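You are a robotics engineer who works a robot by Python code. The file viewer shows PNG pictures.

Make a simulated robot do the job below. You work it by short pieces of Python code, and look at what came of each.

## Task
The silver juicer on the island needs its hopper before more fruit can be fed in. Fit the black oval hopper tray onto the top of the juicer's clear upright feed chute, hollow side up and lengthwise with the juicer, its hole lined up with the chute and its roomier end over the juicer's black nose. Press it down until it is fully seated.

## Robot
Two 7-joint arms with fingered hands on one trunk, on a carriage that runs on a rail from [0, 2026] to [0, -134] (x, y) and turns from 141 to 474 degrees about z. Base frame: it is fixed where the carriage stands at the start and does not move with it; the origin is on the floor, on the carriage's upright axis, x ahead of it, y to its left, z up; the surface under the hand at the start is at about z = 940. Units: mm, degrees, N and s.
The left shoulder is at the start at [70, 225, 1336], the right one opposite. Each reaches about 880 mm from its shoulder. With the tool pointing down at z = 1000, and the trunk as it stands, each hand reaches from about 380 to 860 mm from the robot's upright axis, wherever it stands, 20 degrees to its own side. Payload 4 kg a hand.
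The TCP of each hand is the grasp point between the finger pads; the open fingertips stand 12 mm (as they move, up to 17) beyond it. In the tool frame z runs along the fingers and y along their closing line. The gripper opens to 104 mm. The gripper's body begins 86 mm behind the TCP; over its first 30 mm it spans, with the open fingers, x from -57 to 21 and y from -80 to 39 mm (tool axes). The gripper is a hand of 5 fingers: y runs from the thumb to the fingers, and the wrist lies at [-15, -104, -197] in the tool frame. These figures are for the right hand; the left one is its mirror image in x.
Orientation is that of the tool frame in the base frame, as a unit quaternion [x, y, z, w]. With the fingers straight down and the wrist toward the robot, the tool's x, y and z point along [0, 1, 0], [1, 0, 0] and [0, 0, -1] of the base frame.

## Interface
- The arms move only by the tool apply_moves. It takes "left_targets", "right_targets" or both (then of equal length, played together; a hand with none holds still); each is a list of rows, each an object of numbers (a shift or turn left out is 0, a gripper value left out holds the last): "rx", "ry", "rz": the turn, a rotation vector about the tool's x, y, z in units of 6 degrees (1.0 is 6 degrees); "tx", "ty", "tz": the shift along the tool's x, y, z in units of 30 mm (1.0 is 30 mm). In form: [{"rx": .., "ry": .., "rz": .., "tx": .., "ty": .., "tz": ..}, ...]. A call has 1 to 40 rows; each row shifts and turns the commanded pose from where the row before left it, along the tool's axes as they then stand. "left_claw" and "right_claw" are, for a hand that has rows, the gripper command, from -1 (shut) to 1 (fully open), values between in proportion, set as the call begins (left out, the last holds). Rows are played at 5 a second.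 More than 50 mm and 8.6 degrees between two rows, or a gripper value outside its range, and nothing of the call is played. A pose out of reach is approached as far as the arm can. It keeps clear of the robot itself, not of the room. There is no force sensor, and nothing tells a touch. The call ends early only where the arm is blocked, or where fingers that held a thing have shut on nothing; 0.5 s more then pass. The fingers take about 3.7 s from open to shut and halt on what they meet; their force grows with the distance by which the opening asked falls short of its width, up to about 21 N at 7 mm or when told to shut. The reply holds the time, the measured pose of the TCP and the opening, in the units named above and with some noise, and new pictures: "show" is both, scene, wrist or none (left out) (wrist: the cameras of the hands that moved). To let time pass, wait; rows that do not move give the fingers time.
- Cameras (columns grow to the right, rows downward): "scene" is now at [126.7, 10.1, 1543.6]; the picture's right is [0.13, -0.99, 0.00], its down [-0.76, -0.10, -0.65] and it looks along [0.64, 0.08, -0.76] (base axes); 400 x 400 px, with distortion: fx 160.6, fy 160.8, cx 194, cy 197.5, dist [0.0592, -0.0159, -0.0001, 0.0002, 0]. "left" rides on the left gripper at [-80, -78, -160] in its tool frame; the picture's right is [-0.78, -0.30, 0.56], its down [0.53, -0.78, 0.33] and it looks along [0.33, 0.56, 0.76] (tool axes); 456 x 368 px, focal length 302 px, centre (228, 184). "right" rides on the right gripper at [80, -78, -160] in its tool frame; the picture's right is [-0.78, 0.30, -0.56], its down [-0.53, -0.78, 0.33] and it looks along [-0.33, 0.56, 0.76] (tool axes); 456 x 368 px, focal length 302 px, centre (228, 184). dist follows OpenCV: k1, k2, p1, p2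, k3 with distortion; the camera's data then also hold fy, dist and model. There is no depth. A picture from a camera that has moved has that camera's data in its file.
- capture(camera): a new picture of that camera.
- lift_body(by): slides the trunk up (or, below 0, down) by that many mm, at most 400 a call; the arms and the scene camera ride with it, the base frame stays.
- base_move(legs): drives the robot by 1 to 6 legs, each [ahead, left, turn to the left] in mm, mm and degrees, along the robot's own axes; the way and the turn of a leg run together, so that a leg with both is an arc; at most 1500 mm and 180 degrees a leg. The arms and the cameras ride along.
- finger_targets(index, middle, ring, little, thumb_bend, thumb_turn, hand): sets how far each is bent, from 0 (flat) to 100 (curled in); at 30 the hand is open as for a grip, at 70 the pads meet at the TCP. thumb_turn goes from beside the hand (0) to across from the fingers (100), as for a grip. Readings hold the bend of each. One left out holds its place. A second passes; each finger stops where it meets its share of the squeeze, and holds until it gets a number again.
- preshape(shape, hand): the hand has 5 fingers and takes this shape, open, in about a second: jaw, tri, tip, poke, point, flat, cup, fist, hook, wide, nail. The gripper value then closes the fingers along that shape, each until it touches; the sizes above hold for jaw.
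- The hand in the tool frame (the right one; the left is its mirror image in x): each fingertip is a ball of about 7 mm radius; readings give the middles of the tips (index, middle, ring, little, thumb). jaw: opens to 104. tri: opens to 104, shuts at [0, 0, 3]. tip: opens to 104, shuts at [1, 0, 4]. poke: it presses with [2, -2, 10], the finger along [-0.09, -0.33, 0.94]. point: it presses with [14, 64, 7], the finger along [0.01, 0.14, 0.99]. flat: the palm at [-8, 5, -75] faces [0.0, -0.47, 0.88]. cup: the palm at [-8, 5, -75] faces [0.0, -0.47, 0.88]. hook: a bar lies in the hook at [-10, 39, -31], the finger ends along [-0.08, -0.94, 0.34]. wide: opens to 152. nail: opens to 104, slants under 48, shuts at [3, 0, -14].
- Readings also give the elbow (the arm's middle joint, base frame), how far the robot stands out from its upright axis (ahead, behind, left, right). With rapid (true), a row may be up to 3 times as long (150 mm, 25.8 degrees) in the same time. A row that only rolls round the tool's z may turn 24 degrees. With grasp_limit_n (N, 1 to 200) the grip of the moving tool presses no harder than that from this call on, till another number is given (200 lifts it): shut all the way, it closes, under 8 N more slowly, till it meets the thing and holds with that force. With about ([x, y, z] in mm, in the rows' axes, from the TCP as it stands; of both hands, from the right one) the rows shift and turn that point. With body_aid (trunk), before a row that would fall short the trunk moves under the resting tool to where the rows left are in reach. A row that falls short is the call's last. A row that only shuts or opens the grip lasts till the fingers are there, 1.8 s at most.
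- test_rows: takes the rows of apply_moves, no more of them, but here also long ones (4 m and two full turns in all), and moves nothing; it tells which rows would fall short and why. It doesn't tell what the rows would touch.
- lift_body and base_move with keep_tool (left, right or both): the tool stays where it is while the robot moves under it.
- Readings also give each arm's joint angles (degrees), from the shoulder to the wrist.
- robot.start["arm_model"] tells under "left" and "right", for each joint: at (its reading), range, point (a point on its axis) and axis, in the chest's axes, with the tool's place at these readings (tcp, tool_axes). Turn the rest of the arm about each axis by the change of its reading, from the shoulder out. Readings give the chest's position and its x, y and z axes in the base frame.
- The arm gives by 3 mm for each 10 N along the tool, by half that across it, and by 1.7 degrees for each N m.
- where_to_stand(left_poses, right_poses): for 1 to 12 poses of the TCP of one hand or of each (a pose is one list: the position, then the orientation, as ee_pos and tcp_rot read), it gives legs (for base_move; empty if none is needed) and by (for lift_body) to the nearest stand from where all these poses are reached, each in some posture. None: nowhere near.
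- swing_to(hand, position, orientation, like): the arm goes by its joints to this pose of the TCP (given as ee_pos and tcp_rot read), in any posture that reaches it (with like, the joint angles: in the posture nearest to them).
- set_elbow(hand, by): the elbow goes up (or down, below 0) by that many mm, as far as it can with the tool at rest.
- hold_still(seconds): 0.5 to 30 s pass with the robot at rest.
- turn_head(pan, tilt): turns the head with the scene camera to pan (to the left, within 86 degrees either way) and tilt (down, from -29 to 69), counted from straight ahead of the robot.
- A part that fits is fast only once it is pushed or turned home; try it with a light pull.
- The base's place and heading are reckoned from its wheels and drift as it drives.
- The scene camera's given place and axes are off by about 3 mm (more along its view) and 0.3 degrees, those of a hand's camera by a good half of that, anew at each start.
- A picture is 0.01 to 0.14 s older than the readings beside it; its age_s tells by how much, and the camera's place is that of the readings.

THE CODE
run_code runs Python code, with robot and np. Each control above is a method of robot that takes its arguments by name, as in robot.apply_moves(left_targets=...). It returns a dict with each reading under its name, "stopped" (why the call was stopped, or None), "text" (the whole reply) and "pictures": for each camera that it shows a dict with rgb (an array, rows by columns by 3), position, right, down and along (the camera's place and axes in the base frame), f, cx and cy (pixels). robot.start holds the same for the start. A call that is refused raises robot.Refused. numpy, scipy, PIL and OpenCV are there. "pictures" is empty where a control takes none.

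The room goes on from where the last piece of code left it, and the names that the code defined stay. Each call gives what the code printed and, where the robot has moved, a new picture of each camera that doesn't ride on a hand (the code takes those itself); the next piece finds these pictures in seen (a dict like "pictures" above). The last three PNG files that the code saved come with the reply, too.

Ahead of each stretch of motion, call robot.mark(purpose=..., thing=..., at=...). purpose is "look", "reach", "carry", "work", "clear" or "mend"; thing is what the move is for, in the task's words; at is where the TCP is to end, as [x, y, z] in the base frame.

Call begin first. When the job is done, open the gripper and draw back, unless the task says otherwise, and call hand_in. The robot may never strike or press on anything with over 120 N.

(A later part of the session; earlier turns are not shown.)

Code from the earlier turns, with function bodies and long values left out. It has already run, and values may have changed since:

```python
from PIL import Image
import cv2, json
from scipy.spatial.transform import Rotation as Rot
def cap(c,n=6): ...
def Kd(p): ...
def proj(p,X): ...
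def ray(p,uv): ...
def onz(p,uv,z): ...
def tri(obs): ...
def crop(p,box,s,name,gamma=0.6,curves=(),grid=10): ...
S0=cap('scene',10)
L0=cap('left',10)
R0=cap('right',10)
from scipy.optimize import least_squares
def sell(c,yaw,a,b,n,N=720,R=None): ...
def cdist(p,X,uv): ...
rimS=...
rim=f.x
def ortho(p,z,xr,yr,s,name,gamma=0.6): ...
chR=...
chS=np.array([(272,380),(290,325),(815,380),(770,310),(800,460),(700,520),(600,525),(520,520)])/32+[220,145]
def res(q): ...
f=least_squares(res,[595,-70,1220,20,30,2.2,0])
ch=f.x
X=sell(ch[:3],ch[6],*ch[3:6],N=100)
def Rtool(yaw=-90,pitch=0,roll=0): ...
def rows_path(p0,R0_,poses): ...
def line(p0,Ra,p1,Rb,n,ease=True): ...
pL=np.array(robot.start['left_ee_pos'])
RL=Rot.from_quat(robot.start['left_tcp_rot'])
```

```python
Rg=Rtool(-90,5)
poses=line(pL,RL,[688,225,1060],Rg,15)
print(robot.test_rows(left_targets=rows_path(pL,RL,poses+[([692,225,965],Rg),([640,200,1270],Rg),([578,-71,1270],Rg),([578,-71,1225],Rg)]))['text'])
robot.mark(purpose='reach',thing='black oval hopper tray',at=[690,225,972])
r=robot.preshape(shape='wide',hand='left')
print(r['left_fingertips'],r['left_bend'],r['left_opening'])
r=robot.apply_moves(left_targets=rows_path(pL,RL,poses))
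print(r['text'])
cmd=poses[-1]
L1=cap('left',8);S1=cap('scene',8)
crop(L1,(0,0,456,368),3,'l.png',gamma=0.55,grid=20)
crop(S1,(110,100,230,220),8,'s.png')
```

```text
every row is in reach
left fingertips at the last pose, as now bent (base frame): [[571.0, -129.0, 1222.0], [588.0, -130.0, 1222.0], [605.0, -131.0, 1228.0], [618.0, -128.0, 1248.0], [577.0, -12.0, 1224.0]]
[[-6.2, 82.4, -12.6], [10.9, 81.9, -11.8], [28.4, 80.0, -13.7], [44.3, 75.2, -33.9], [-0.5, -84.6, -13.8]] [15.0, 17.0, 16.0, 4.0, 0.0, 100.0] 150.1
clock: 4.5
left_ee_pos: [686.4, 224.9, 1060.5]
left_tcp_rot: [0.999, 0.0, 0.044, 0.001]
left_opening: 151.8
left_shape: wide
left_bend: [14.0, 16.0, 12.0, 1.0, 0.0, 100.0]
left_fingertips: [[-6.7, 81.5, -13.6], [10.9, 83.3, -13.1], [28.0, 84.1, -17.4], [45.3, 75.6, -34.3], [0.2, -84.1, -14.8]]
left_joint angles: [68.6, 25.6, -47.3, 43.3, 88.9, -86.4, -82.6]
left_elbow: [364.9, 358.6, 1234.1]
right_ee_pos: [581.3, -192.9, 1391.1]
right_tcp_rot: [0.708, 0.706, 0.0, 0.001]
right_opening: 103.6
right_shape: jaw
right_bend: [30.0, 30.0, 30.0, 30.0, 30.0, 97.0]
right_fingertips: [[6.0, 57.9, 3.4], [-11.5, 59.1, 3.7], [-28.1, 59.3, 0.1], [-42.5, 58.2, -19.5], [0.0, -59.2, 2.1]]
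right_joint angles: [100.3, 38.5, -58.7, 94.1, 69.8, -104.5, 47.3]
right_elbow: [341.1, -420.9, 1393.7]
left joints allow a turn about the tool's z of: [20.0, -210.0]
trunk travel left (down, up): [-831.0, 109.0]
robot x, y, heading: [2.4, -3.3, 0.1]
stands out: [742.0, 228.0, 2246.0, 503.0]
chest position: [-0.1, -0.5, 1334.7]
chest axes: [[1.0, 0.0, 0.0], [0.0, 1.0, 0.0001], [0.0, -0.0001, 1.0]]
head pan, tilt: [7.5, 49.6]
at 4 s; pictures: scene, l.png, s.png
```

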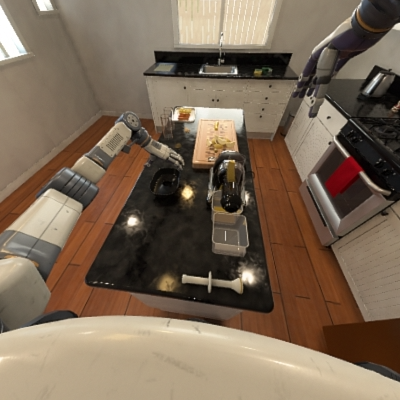

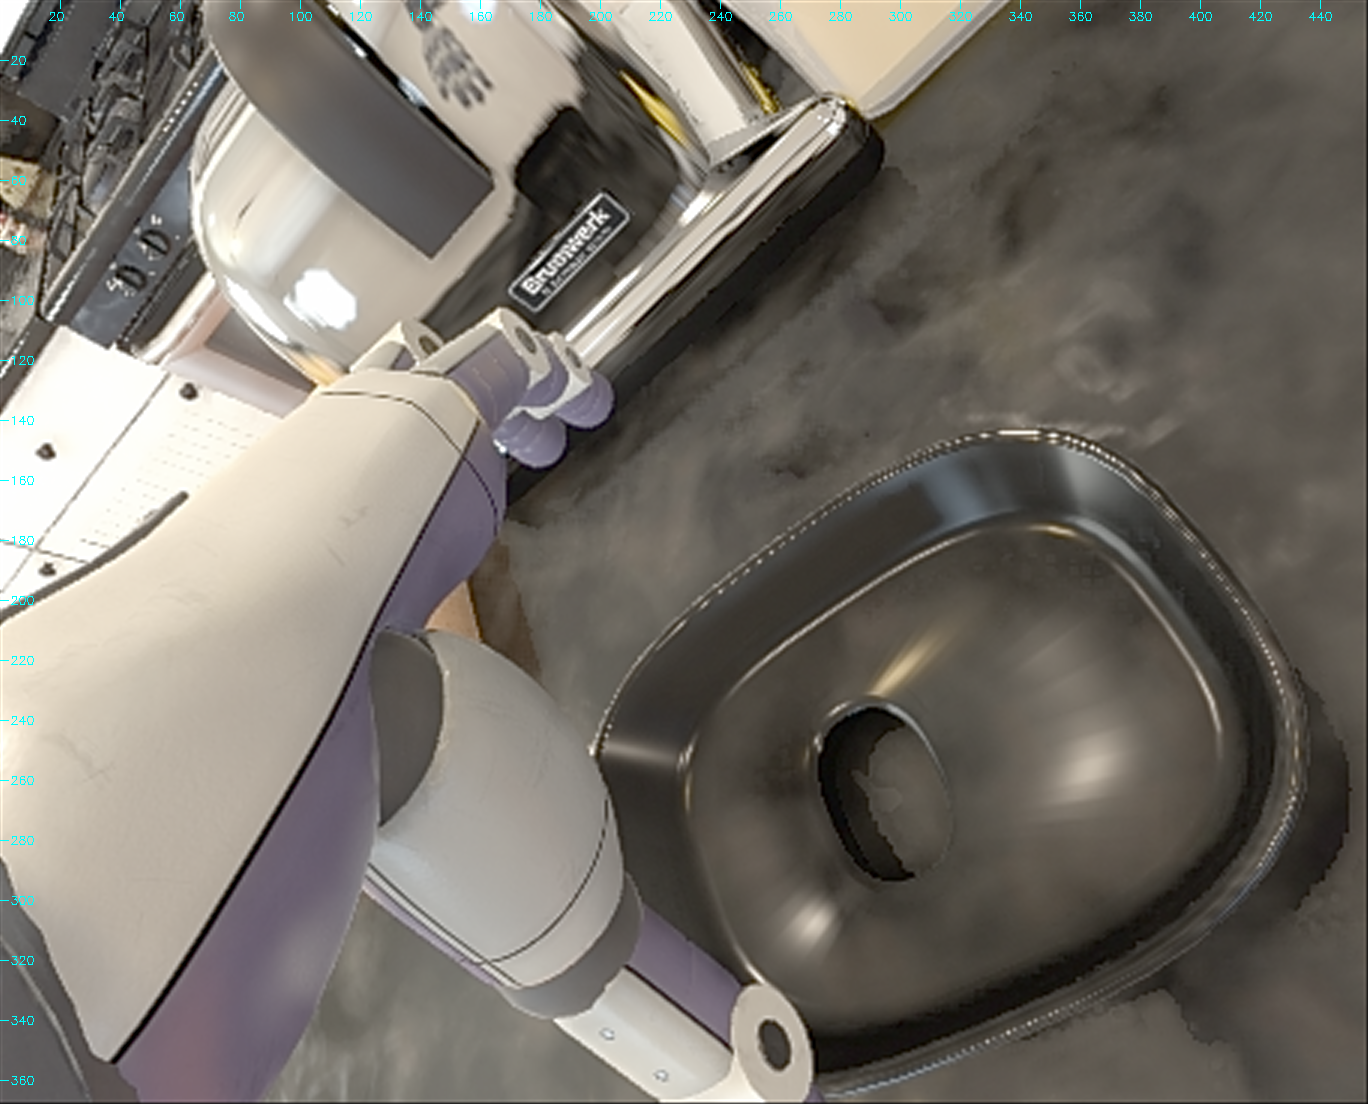

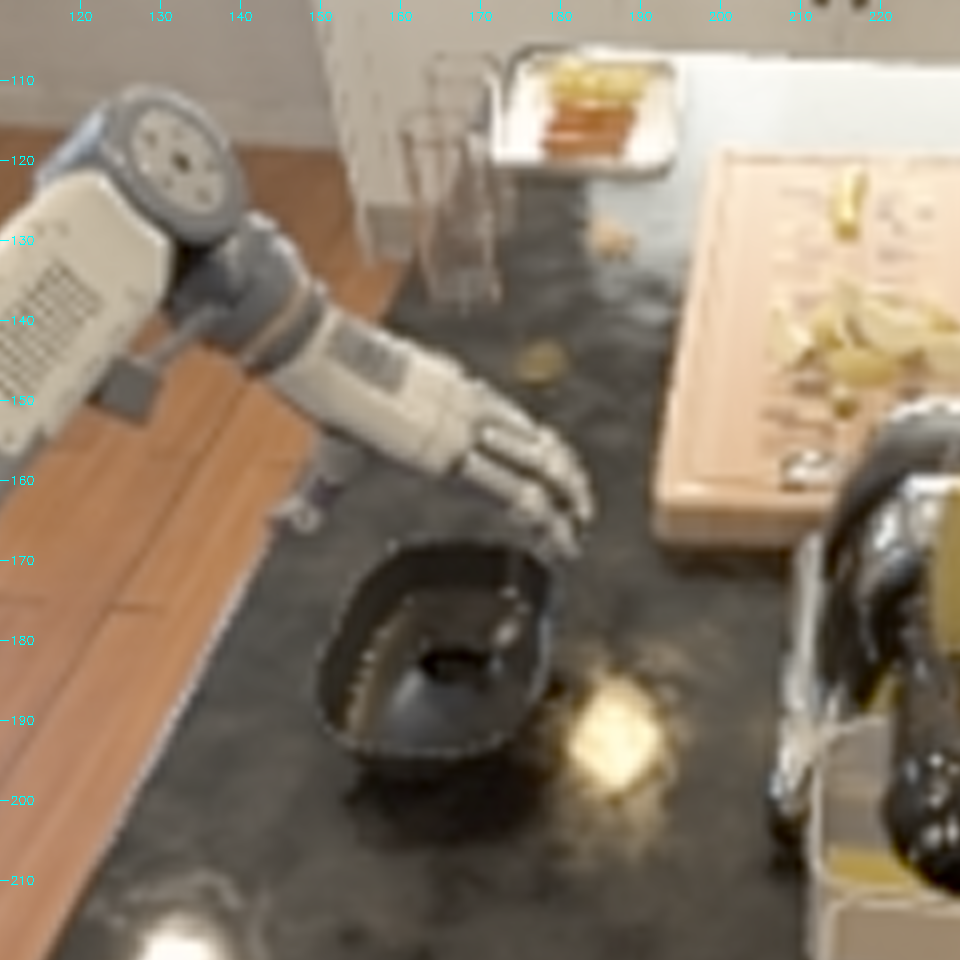

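```python
crop(L1,(190,130,456,368),5,'l.png',gamma=0.5,grid=10)
crop(L1,(255,220,335,305),12,'l2.png',gamma=0.45,grid=5)
crop(L0,(320,170,370,220),20,'l3.png',gamma=0.45,grid=5)
```

```text
at 4 s; pictures: l.png, l2.png, l3.png
```

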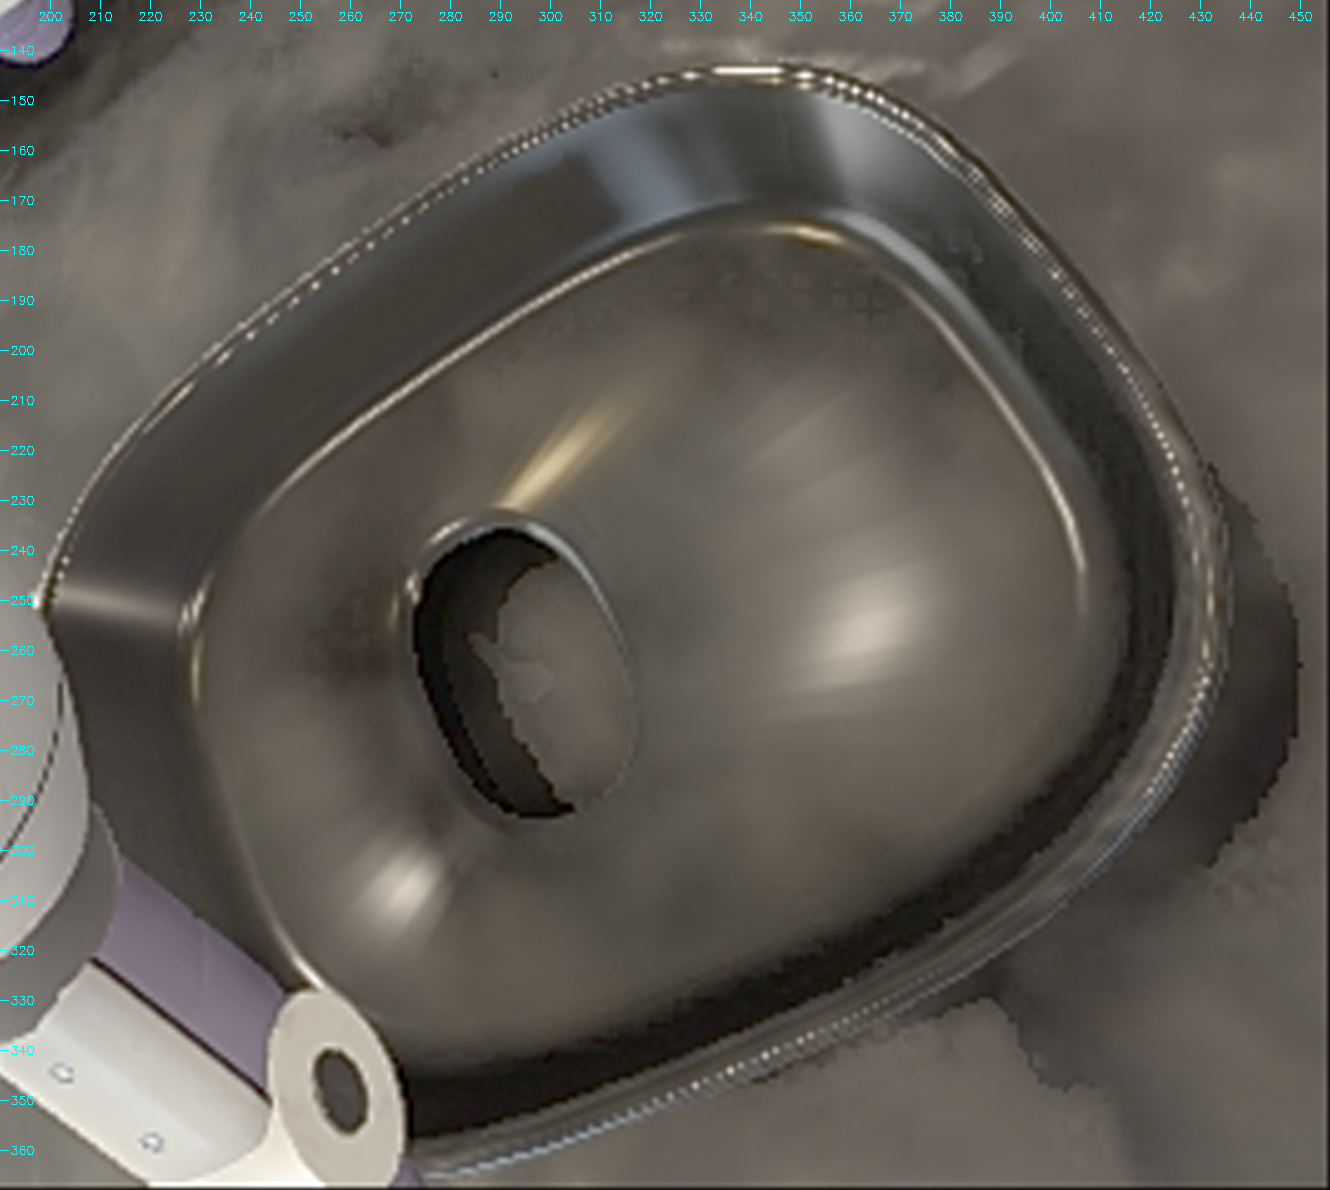

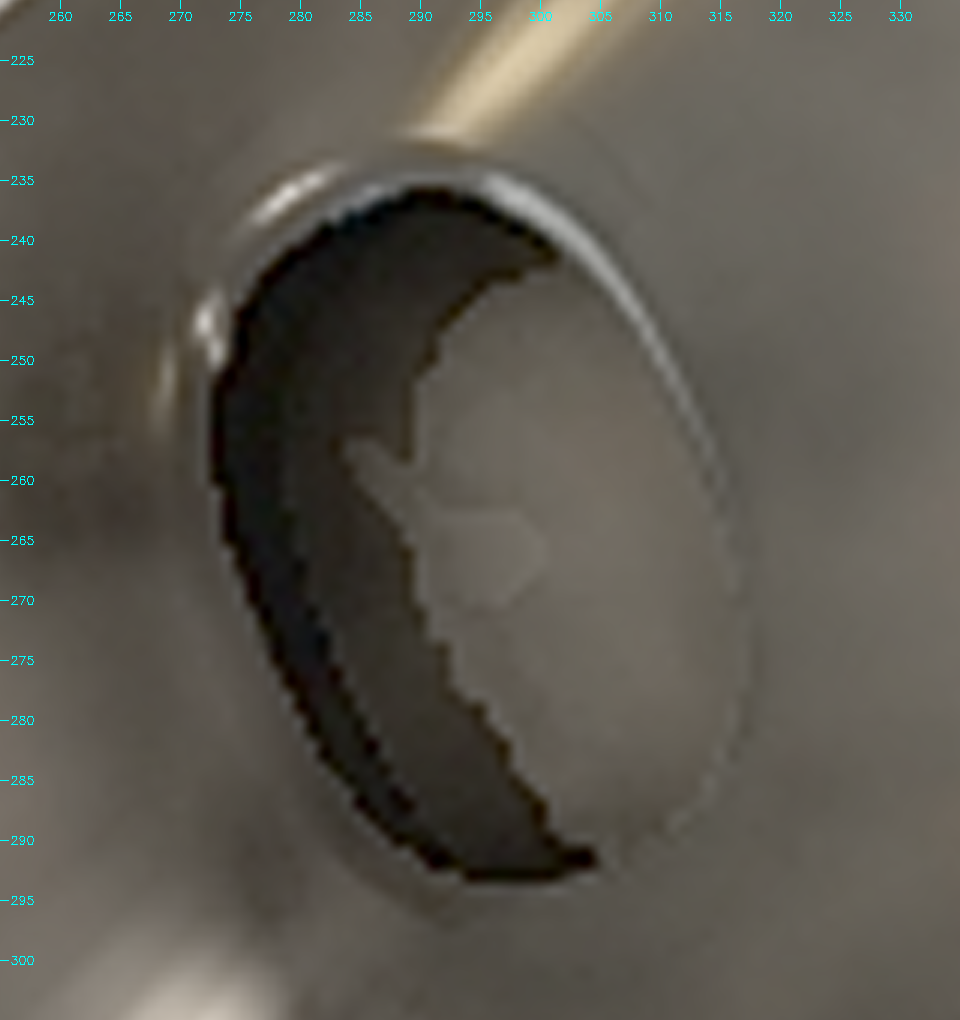

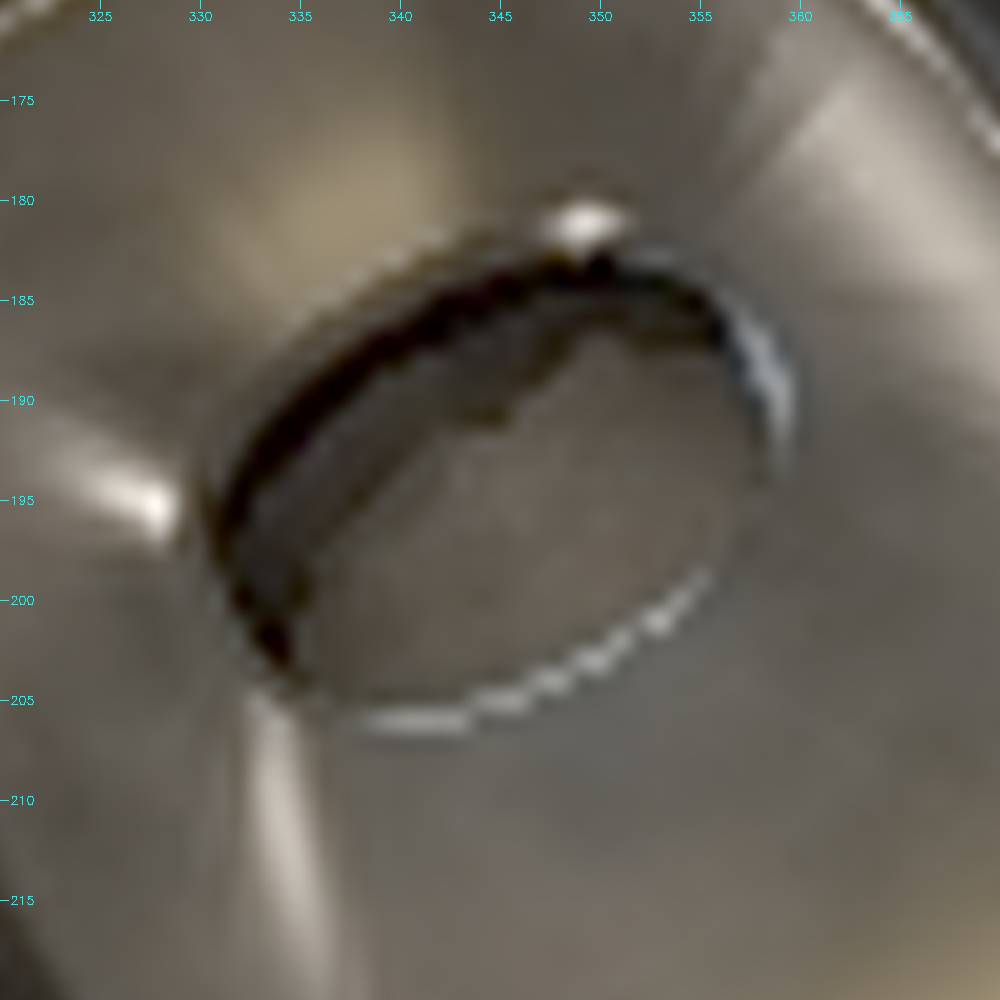

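```python
rimL1=np.array([(36,592),(55,538),(88,480),(130,428),(200,360),(270,301),(350,241),(430,186),(520,130),(600,92),(680,68),(750,61),(810,64),(870,84),(930,122),(1000,186),(1070,262),(1130,340),(1185,422),(1217,495),(1230,570),(1229,650),(1212,725),(1170,797),(1110,860),(1040,920),(960,972),(860,1028),(760,1075),(650,1119),(540,1157),(440,1182)])/5+[190,130]
rimL0=np.array([(465,117),(540,113),(600,132),(685,185),(757,273),(838,378),(877,435),(931,537),(965,625),(962,700),(922,785),(855,842),(765,895),(655,948),(560,968),(515,966),(443,933),(376,890),(315,829),(267,763),(214,667),(156,552),(137,470),(144,368),(180,291),(236,232),(316,175),(397,130)])/8+[280,130]
def res(q):
    X=sell(q[:3],q[3],q[4],q[5],q[6])
    return np.r_[cdist(L0,X,rimL0),cdist(L1,X,rimL1)]
f=least_squares(res,rim);print(f.x.round(2),np.std(f.fun));rim=f.x
def res2(q):
    X=sell(q[:3],q[3],q[4],q[5],q[6],R=Rot.from_euler('xy',q[7:9],degrees=True))
    return np.r_[cdist(L0,X,rimL0),cdist(L1,X,rimL1)]
f=least_squares(res2,list(rim)+[0,0]);print(f.x.round(2),np.std(f.fun))
holeL1=np.array([(430,187),(500,208),(560,250),(615,310),(670,400),(720,500),(748,600),(748,700),(720,780),(670,832),(595,868),(520,883),(440,876),(370,825),(310,745),(260,650),(225,540),(211,430),(228,335),(270,268),(340,215)])/12+[255,220]
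holeL0=np.array([(590,262),(680,275),(735,330),(765,420),(755,500),(700,580),(590,652),(500,695),(410,714),(310,700),(245,630),(215,540),(240,460),(310,385),(400,315),(490,275)])/20+[320,170]
def res(q):
    X=sell(q[:3],rim[3],q[3],q[4],q[5])
    return np.r_[cdist(L0,X,holeL0),cdist(L1,X,holeL1)]
f=least_squares(res,[705,225,955,19,26,2.4]);print(f.x.round(2),np.std(f.fun));hole=f.x
colL1=np.array([(283,420),(285,500),(305,590),(335,670),(375,745),(415,808)])/12+[255,220]
for a,b in [(21.5,28.7),(23,30)]:
    f=least_squares(lambda q:cdist(L1,sell([hole[0],hole[1],q[0]],rim[3],a,b,2.5),colL1),[940]);print(f.x,f.fun.round(1))
crop(L1,(190,130,456,368),5,'l.png',gamma=0.5,grid=10,curves=[(sell(rim[:3],*rim[3:7],N=200),(255,0,0)),(sell(hole[:3],rim[3],*hole[3:6],N=80),(255,0,0))])
```

```text
[6.8639e+02 2.2590e+02 9.9539e+02 3.0000e-02 9.8050e+01 7.0490e+01
 2.9900e+00] 0.9512669706868108
[ 6.8861e+02  2.2589e+02  9.9327e+02 -3.7000e-01  1.0034e+02  7.0470e+01
  2.9800e+00 -1.5300e+00  2.1000e+00] 0.8854084347168212
[699.08 225.19 957.65  19.09  25.53   2.47] 0.9177296029927097
[940.33495941] [-0.  -0.1 -0.2 -0.3  0.2  0.5]
[937.27859179] [-0.2 -0.2 -0.2 -0.2  0.3  0.7]
at 4 s; pictures: l.png
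```

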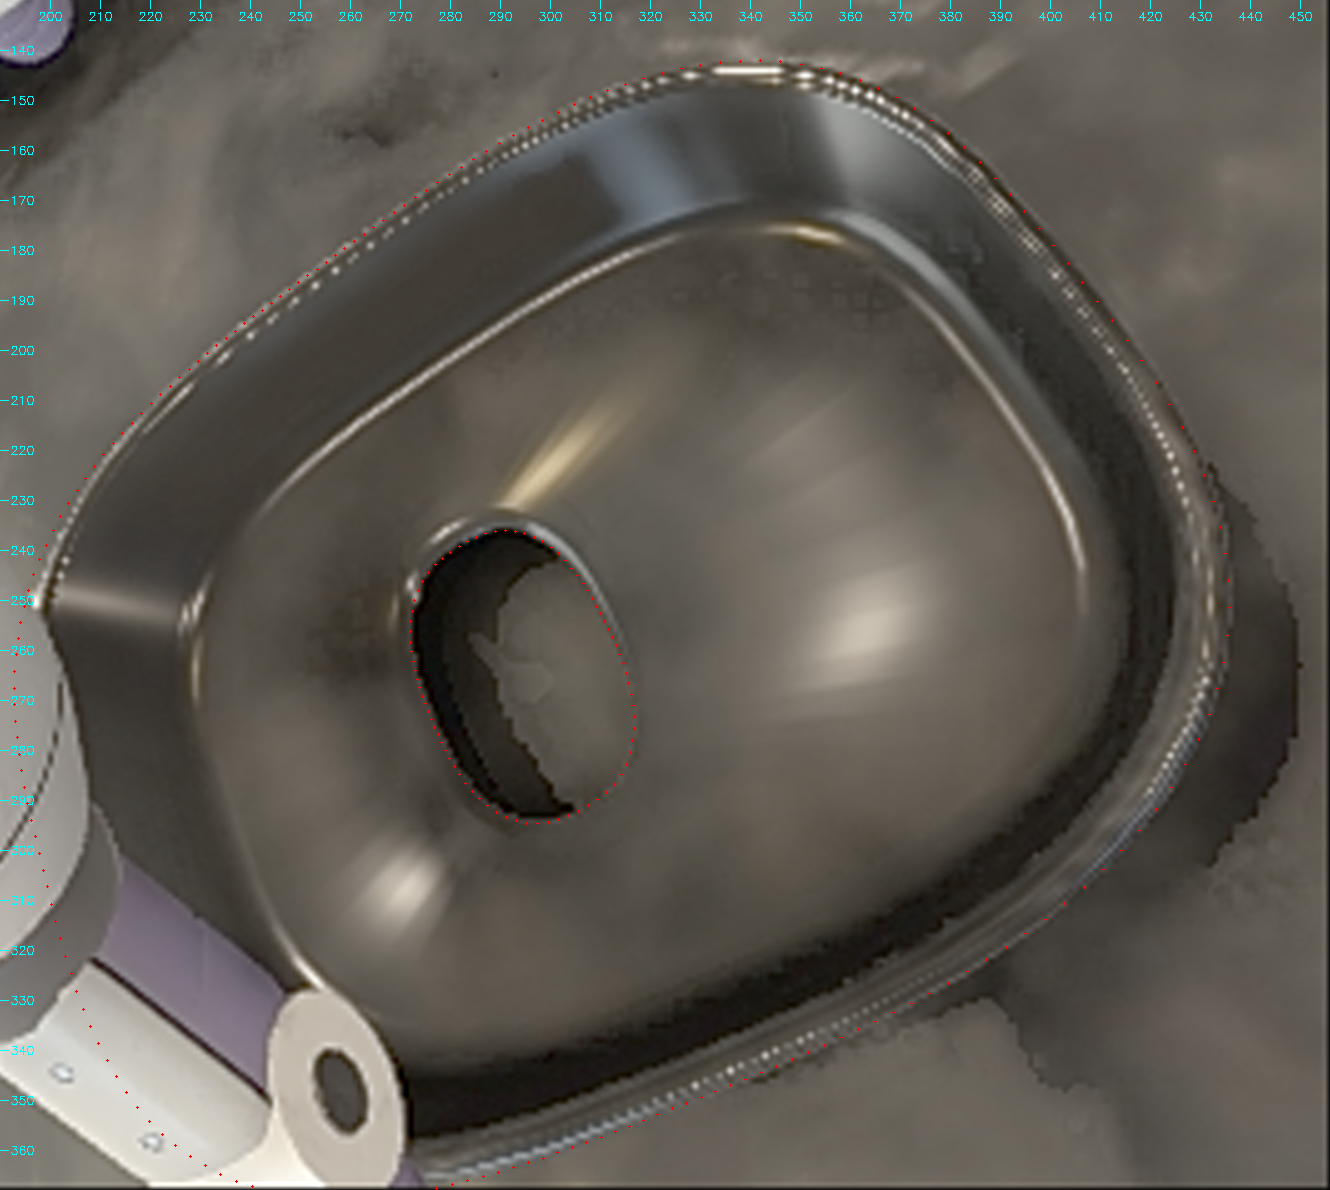

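```python
def adj(p,e):
    q=dict(p);R=np.array([p['right'],p['down'],p['along']]).T
    q['position']=p['position']+R@e[:3]
    R2=R@Rot.from_rotvec(np.radians(e[3:6])).as_matrix()
    q['right'],q['down'],q['along']=R2.T
    q['cx']=p['cx']-0.5;q['cy']=p['cy']-0.5
    return q
sH=np.array([1.2,1.2,2,0.13,0.13,0.13]);sS=np.array([2,2,4,0.25,0.25,0.25])
def res(q):
    eL=q[13:19];eS=q[19:25]
    X=sell(q[:3],q[3],q[4],q[5],q[6])
    off=Rot.from_euler('z',q[3],degrees=True).apply([q[7],q[8],q[9]])
    H=sell(q[:3]+off,q[3],q[10],q[11],q[12])
    a,b,s=adj(L0,eL),adj(L1,eL),adj(S0,eS)
    return np.r_[cdist(a,X,rimL0)/0.8,cdist(b,X,rimL1)/0.8,cdist(s,X,rimS)/0.8,cdist(a,H,holeL0)/0.6,cdist(b,H,holeL1)/0.6,q[8]/0.3,eL/sH,eS/sS]
f=least_squares(res,list(rim)+[13,0,-38,19,26,2.5]+[0]*12,diff_step=None,x_scale=1.0)
sd=np.sqrt(np.diag(np.linalg.inv(f.jac.T@f.jac)))
np.set_printoptions(suppress=True,linewidth=160)
print(f.x.round(2));print(sd.round(2));print(np.std(f.fun));print(f.fun.round(1))
B=f.x
tips=np.array(r['left_fingertips']);Rn=Rot.from_quat(r['left_tcp_rot']);T=Rn.apply(tips)+r['left_ee_pos']
def ball(p,c,rad=7):
    v=c-p['position'];v/=np.linalg.norm(v);a=np.cross(v,[0,0,1]);a/=np.linalg.norm(a);b=np.cross(v,a);t=np.linspace(0,6.28,50)
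    return c+rad*(np.outer(np.cos(t),a)+np.outer(np.sin(t),b))
crop(adj(L1,B[13:19]),(130,90,230,170),10,'l.png',curves=[(ball(L1,t),(255,0,0)) for t in T])
print(L1['position'],Rn.inv().apply(L1['position']-r['left_ee_pos']))
```

```text
[686.42 226.56 993.71   0.25  96.7   70.4    2.98  12.9   -0.05 -35.79  18.9   25.41   2.42  -0.49   1.01   1.51  -0.1    0.03   0.03  -0.48  -0.95  -2.79
   0.27  -0.13   0.04]
[0.59 0.53 1.92 0.29 0.53 0.42 0.04 0.64 0.25 1.16 0.27 0.3  0.12 0.97 0.85 1.42 0.1  0.11 0.12 1.79 1.79 3.76 0.16 0.15 0.25]
0.5228848172444522
[ 0.5 -0.3 -0.4 -1.1  0.   0.1  0.3  0.8 -0.4 -0.1 -0.   0.5  0.3 -0.  -0.1 -0.2  1.2  0.5 -0.3 -0.9 -0.8 -1.  -0.1  1.   0.5 -0.2 -0.6 -0.6  0.1 -0.1 -0.1
  0.  -0.  -0.6 -0.5 -0.1 -0.1  0.   0.2  0.5  0.   0.3  0.9  0.9 -0.2 -0.  -0.6 -0.7  0.  -0.2 -1.2 -0.7  0.6  0.7  0.9  0.1 -0.6 -0.4  0.2  0.6  0.2  0.1
  0.7  1.1  0.4 -0.2 -0.1  0.4  0.4 -0.3  0.9  0.5 -0.1  1.1  0.5  0.4 -0.6 -0.4  0.4  0.1 -0.3 -0.  -0.   0.1 -0.3  0.   0.1  0.4  0.6 -0.2 -0.  -0.4  0.6
  0.9  0.6  0.3 -0.3 -0.6 -0.7 -0.8 -0.3  0.7  1.3 -0.2 -0.2 -0.2 -0.6 -0.1  0.1  0.  -0.2 -0.4 -0.2 -0.4  0.8  0.8 -0.8  0.2  0.2 -0.2 -0.5 -0.7  1.1 -0.5
  0.2]
[ 593.5  302.8 1210.8] [ -79.3194204   -77.59135046 -158.04088673]
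at 4 s; pictures: l.png
```

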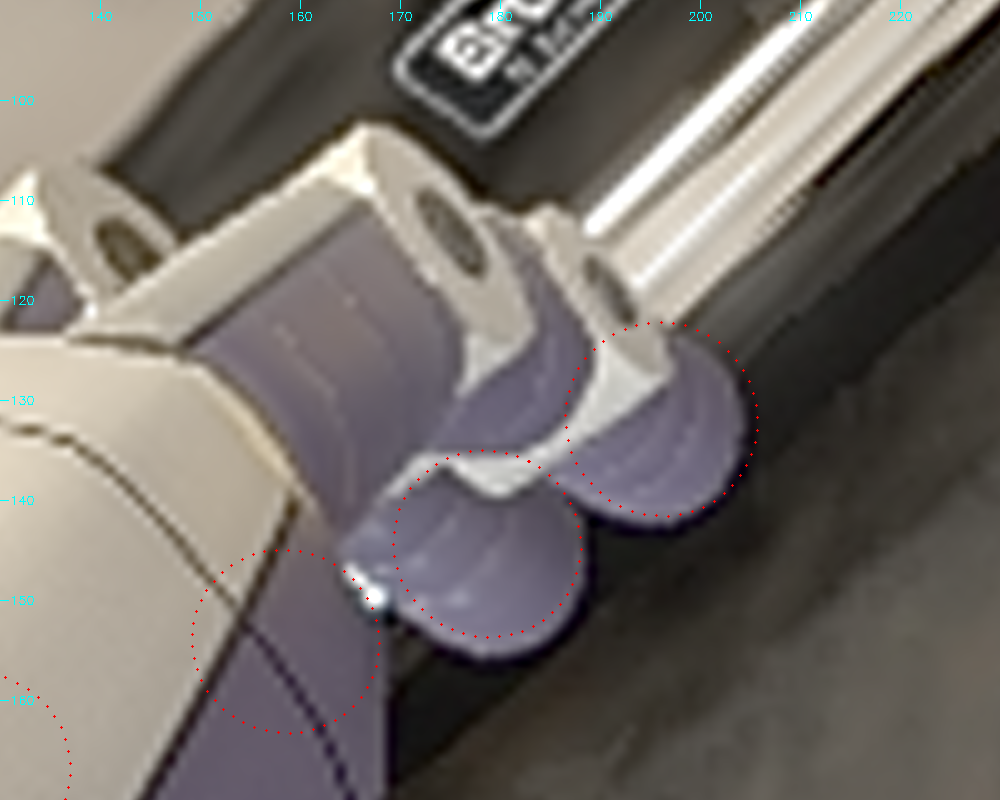

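```python
def state(n=6,hand='left'):
    rs=[robot.capture(camera=hand) for _ in range(n)]
    if hand+'_ee_pos' not in rs[0]: print(rs[0].keys());return
    P=np.array([x[hand+'_ee_pos'] for x in rs]);Q=Rot.from_quat([x[hand+'_tcp_rot'] for x in rs]).mean()
    return P.mean(0),Q,np.mean([x[hand+'_fingertips'] for x in rs],0),P.std(0)
st=state();print(st)
def toolray(p,uv,pos,Rn,x):
    o=Rn.inv().apply(p['position']-pos);v=Rn.inv().apply(ray(p,uv)[0]);return o+v*(x-o[0])/v[0]
pos,Rn=(st[0],st[1]) if st else (cmd[0],cmd[1])
for x in [-12,-9,-6]: print('thumb IP',toolray(L1,(258.3,348),pos,Rn,x).round(1))
for x in [-15,-13]: print('index DIP',toolray(L1,(191,119),pos,Rn,x).round(1),'PIP',toolray(L1,(175,113),pos,Rn,x).round(1))
```

```text
dict_keys(['stopped', 'text', 'taken', 'pictures'])
None
thumb IP [-12.  -64.3 -32.4]
thumb IP [ -9.  -63.8 -26.9]
thumb IP [ -6.  -63.2 -21.4]
index DIP [-15.   82.9 -27.6] PIP [-15.   74.6 -46.2]
index DIP [-13.   87.8 -23.7] PIP [-13.   79.2 -42.8]
at 4 s; pictures: none, as the robot has not moved
```

```python
eL=B[13:19];eS=B[19:25]
A1=adj(L1,eL);A0=adj(L0,eL)
ortho(A1,993.7,(580,790),(145,310),6,'o.png',gamma=0.45)
flL1=np.array([(190,615),(275,490),(350,425),(450,355),(560,287),(680,235),(810,232),(950,330),(1020,430),(1075,530),(195,690),(260,905),(305,970),(480,1065),(700,1000),(900,905)])/5+[190,130]
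def res(q): return cdist(A1,sell([B[0],B[1],q[0]],B[3],q[1],q[2],q[3]),flL1)
f=least_squares(res,[963,80,55,3]);print(f.x,f.fun.round(1))
for x in [-12,-9]: print('thumb IP jaw',toolray(L0,(263,316.5),pL,RL,x).round(1))
for x in [-15,-14]: print('index DIP',toolray(L0,(217,159),pL,RL,x).round(1),'PIP',toolray(L0,(200,149),pL,RL,x).round(1))
```

```text
[962.33951273  78.1142053   57.62154491   3.07945554] [-2.8  0.1  0.3  0.4  0.9  0.8  0.6 -0.6  0.   0.7 -1.  -0.2  1.8 -0.5 -0.6 -0.4]
thumb IP jaw [-12.  -52.9 -21. ]
thumb IP jaw [ -9.  -51.8 -14.9]
index DIP [-15.   51.1 -13.3] PIP [-15.   49.3 -32.5]
index DIP [-14.   53.  -11.1] PIP [-14.   51.3 -30.5]
at 4 s; pictures: o.png
```

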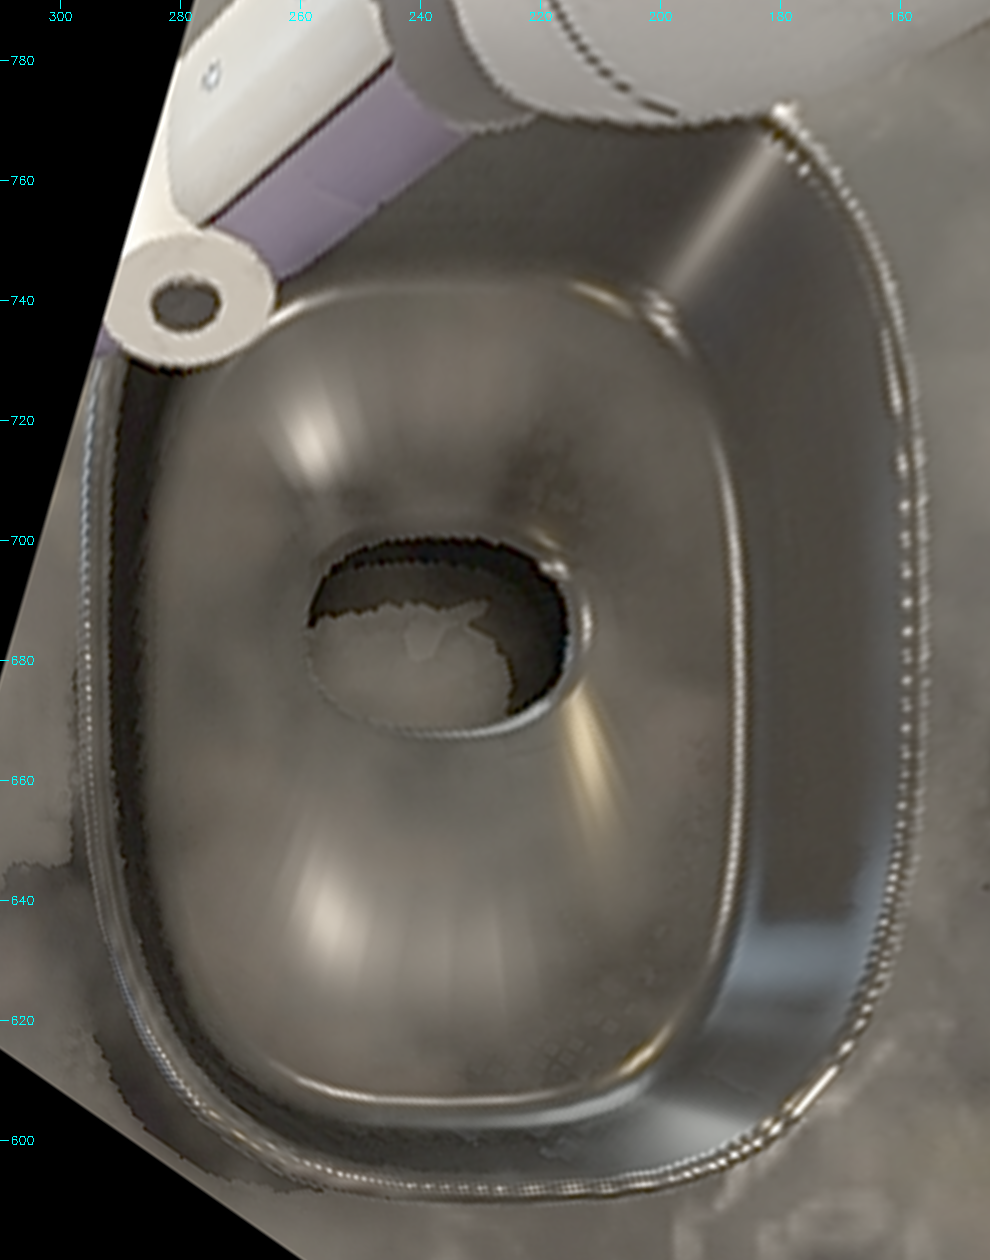

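```python
Rp=Rot.from_euler('z',3,degrees=True)*Rtool(-90,7,-18)
pg=np.array([658,288.6,975.7]);zt=Rp.apply([0,0,1])
def bez(pts,Ra,Rb,n,rot_end=1.0,rot_start=0.0):
    out=[];rv=(Ra.inv()*Rb).as_rotvec();pts=[np.array(p,float) for p in pts]
    for i in range(1,n+1):
        s=i/n;s=0.4*s+0.6*(3*s*s-2*s**3)
        P=list(pts)
        while len(P)>1:P=[a*(1-s)+b*s for a,b in zip(P[:-1],P[1:])]
        u=np.clip((s-rot_start)/(rot_end-rot_start),0,1)
        out.append((P[0],Ra*Rot.from_rotvec(rv*u)))
    return out
poses=bez([cmd[0],[665,280,1060],pg-60*zt,pg],cmd[1],Rp,18,rot_end=0.75)
for p_,_ in poses: print(p_.round(0),end=' ')
t=robot.test_rows(left_targets=rows_path(*cmd,poses+[(pg+[-20,0,300],Rp),([552,-9,1280],Rp),([552,-9,1240],Rp),([552,-9,1240],Rot.from_euler('x',-10,degrees=True)*Rp),([590,-71,1280],Rtool(-90)),([590,-71,1230],Rtool(-90))]))['text'];print(t)
if t.startswith('every row'):
    robot.mark(purpose='reach',thing='black oval hopper tray',at=pg.tolist())
    r=robot.apply_moves(left_targets=rows_path(*cmd,poses),left_claw=-0.45);cmd=poses[-1]
    def show(r): print({k:r[k] for k in ['stopped','clock','left_ee_pos','left_tcp_rot','left_opening','left_bend','left_fingertips','left_joint angles','chest position']})
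    show(r)
    L2=cap('left',8);A2=adj(L2,eL)
    crop(A2,(0,0,456,368),3,'l.png',gamma=0.55,grid=20,curves=[(sell(B[:3],*B[3:7],N=200),(255,0,0))])
```

```text
[ 686.  229. 1060.] [ 684.  235. 1060.] [ 681.  242. 1059.] [ 677.  250. 1058.] [ 674.  258. 1056.] [ 670.  265. 1053.] [ 667.  272. 1049.] [ 664.  279. 1045.] [ 661.  284. 1039.] [ 659.  288. 1033.] [ 657.  292. 1025.] [ 656.  293. 1018.] [ 656.  294. 1009.] [ 656.  294. 1001.] [656. 293. 994.] [657. 292. 986.] [657. 290. 980.] [658. 289. 976.] every row is in reach
left fingertips at the last pose, as now bent (base frame): [[583.0, -153.0, 1244.0], [600.0, -154.0, 1243.0], [617.0, -155.0, 1247.0], [634.0, -147.0, 1265.0], [589.0, 13.0, 1245.0]]
{'stopped': None, 'clock': 8.4, 'left_ee_pos': [657.2, 287.2, 975.7], 'left_tcp_rot': [0.985, 0.036, 0.066, 0.156], 'left_opening': 42.3, 'left_bend': [54.0, 54.0, 54.0, 54.0, 53.0, 100.0], 'left_fingertips': [[-6.1, 28.5, 4.0], [10.4, 28.4, 3.8], [27.1, 28.7, 1.0], [43.8, 31.0, -12.1], [0.1, -29.0, 3.3]], 'left_joint angles': [56.6, 30.5, -36.8, 33.0, 102.8, -84.7, -103.3], 'chest position': [-0.3, -0.1, 1335.6]}
at 8 s; pictures: scene, l.png
```

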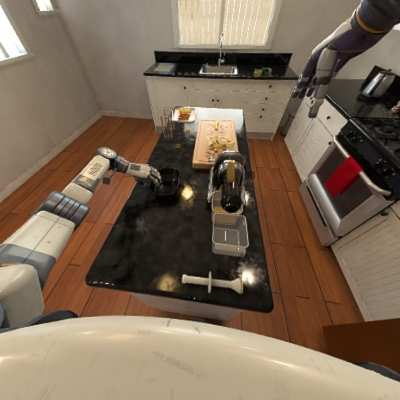

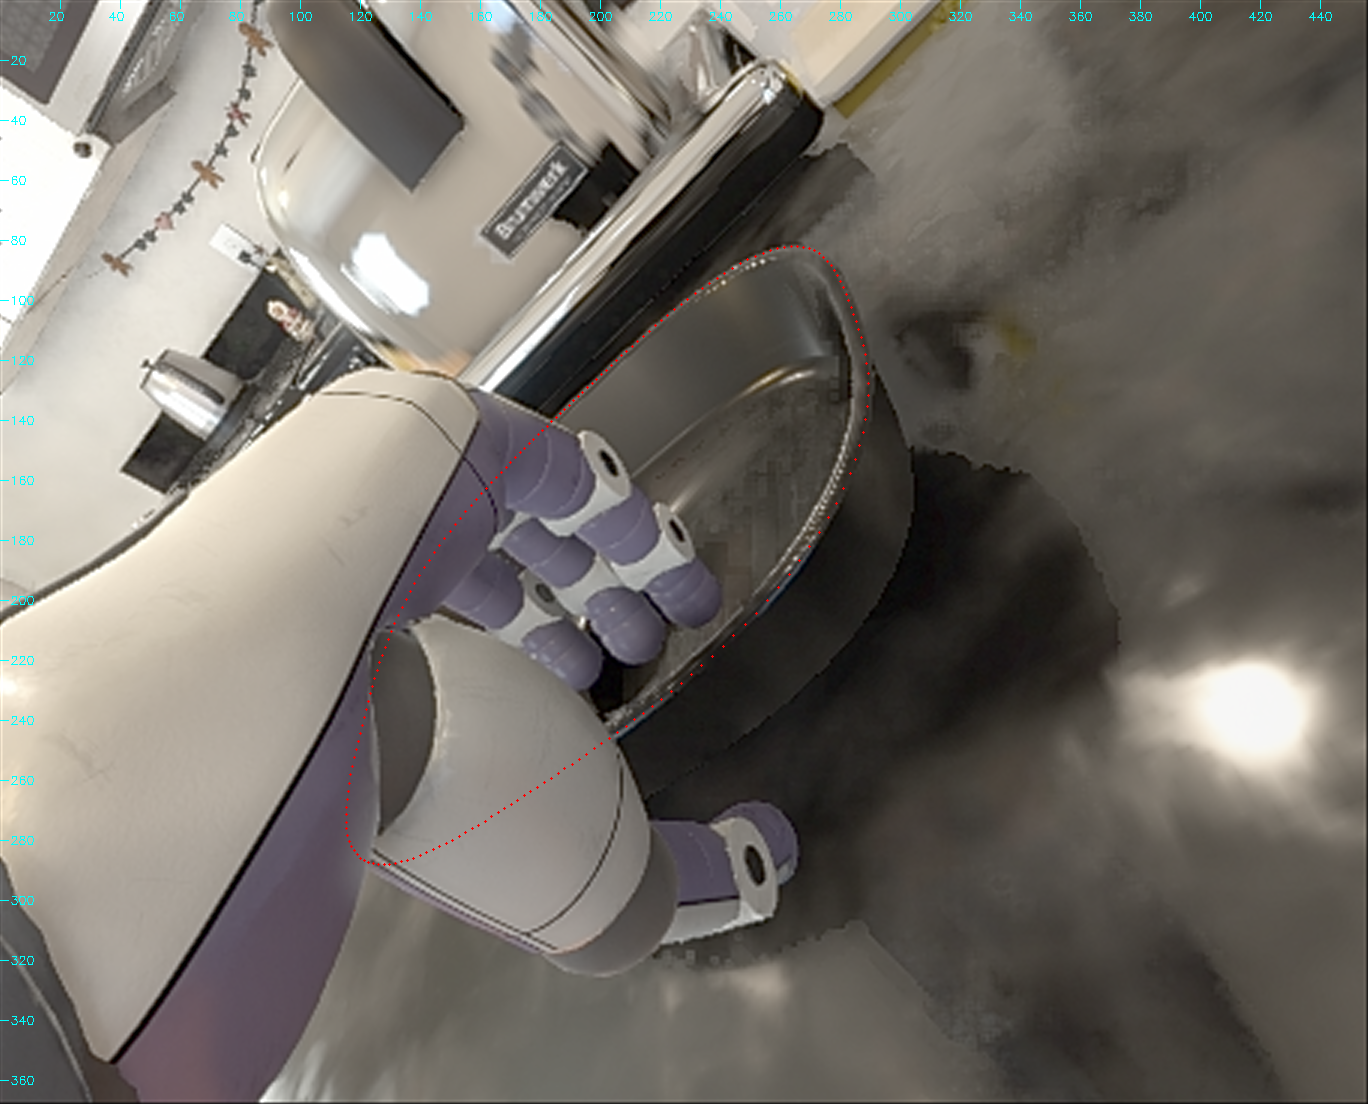

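```python
r=robot.apply_moves(left_targets=[{}],left_claw=-1)
show(r)
L3=cap('left',8);A3=adj(L3,eL)
crop(A3,(130,60,330,320),4,'l.png',gamma=0.5,grid=20,curves=[(sell(B[:3],*B[3:7],N=200),(255,0,0))])
```

```text
{'stopped': None, 'clock': 10.7, 'left_ee_pos': [657.0, 288.4, 977.6], 'left_tcp_rot': [0.985, 0.036, 0.066, 0.155], 'left_opening': 0.1, 'left_bend': [70.0, 71.0, 72.0, 72.0, 68.0, 100.0], 'left_fingertips': [[-7.2, 3.6, 4.9], [10.6, 2.8, 2.2], [28.0, 1.2, -0.2], [42.3, 2.4, -12.1], [-0.9, -8.5, 1.5]], 'left_joint angles': [56.6, 30.6, -36.8, 33.1, 102.8, -84.7, -103.2], 'chest position': [-0.5, -0.3, 1335.6]}
at 11 s; pictures: scene, l.png
```

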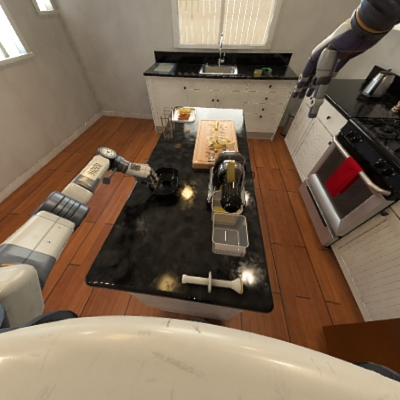

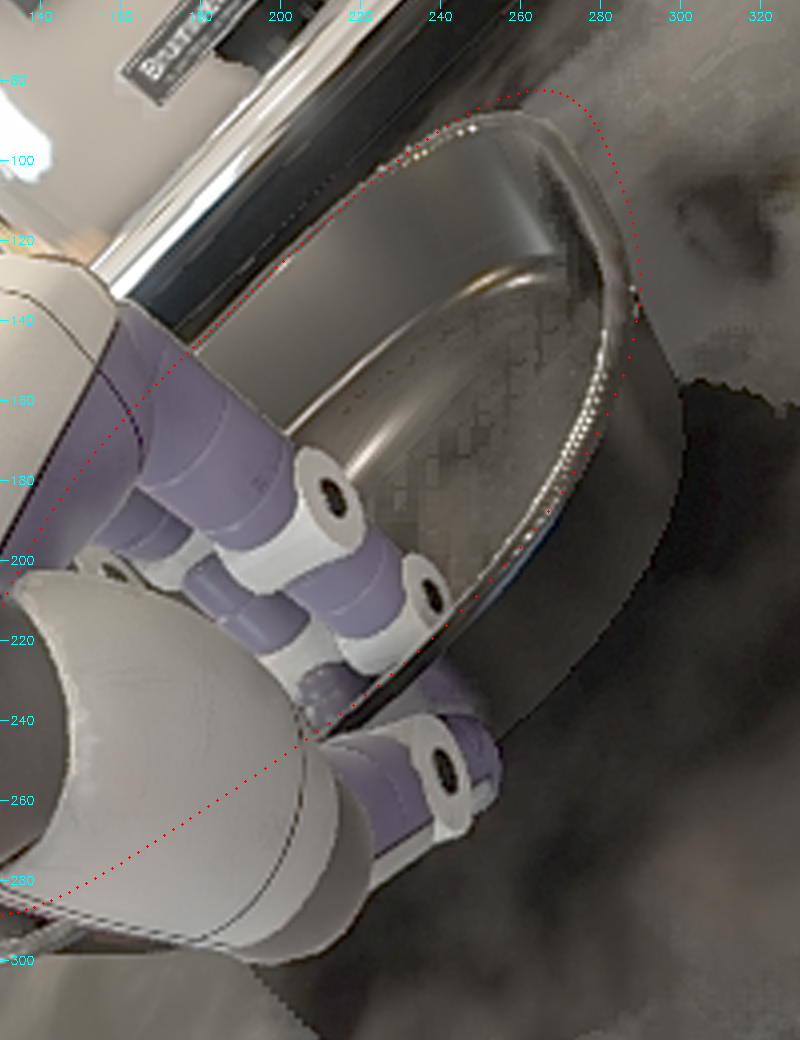

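```python
for P_ in [(640,250,1180),(630,230,1200),(620,200,1210),(620,200,1230),(610,180,1240),(600,160,1240),(640,200,1290)]:
    q=dict(A3);q['position']=A3['position']+np.array(P_)-pg
    print(P_,proj(q,[ch[:3],ch[:3]-[0,0,20],[700,-71,1160]]).round(0).tolist(),np.linalg.norm(q['position']-ch[:3]).round())
print(tri([(S0,(229,152)),(R0,(89,134))]))
```

```text
(640, 250, 1180) [[224.0, 2.0], [235.0, 15.0], [203.0, 91.0]] 444.0
(630, 230, 1200) [[230.0, 25.0], [241.0, 37.0], [208.0, 110.0]] 430.0
(620, 200, 1210) [[231.0, 45.0], [242.0, 57.0], [209.0, 129.0]] 406.0
(620, 200, 1230) [[242.0, 57.0], [253.0, 68.0], [218.0, 136.0]] 412.0
(610, 180, 1240) [[243.0, 75.0], [254.0, 85.0], [219.0, 152.0]] 398.0
(600, 160, 1240) [[238.0, 87.0], [250.0, 98.0], [214.0, 164.0]] 383.0
(640, 200, 1290) [[284.0, 78.0], [293.0, 87.0], [254.0, 150.0]] 431.0
(array([ 738.38652354,  -62.84267165, 1140.39758832]), [array([0.45, 0.24]), array([-1.  , -1.33])])
at 11 s; pictures: none, as the robot has not moved
```

```python
robot.mark(purpose='carry',thing='black oval hopper tray',at=[552,-9,1245])
poses=bez([cmd[0],cmd[0]+[0,0,110],[635,250,1160],[615,195,1220]],cmd[1],cmd[1],14)
r=robot.apply_moves(left_targets=rows_path(*cmd,poses));cmd=poses[-1]
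show(r);r4=r
L4=cap('left',10);A4=adj(L4,eL);S4=cap('scene',10);R4=cap('right',10)
crop(A4,(0,0,456,368),3,'l.png',gamma=0.55,grid=20,curves=[(sell(ch[:3],ch[6],*ch[3:6],N=40),(255,0,0)),(sell(B[:3]+A4['position']-A3['position'],*B[3:7],N=200),(255,0,0))])
crop(S4,(130,100,270,220),8,'s.png')
```

```text
{'stopped': None, 'clock': 14.0, 'left_ee_pos': [613.1, 195.2, 1220.4], 'left_tcp_rot': [0.985, 0.037, 0.066, 0.155], 'left_opening': 0.1, 'left_bend': [69.0, 71.0, 72.0, 72.0, 68.0, 100.0], 'left_fingertips': [[-5.8, 5.1, 5.4], [10.6, 2.8, 2.2], [26.9, 0.6, -0.1], [41.9, 2.3, -12.6], [0.2, -9.0, 2.1]], 'left_joint angles': [64.2, 39.7, -35.8, 76.5, 104.9, -85.1, -58.7], 'chest position': [-0.2, -0.3, 1335.9]}
at 14 s; pictures: scene, l.png, s.png
```

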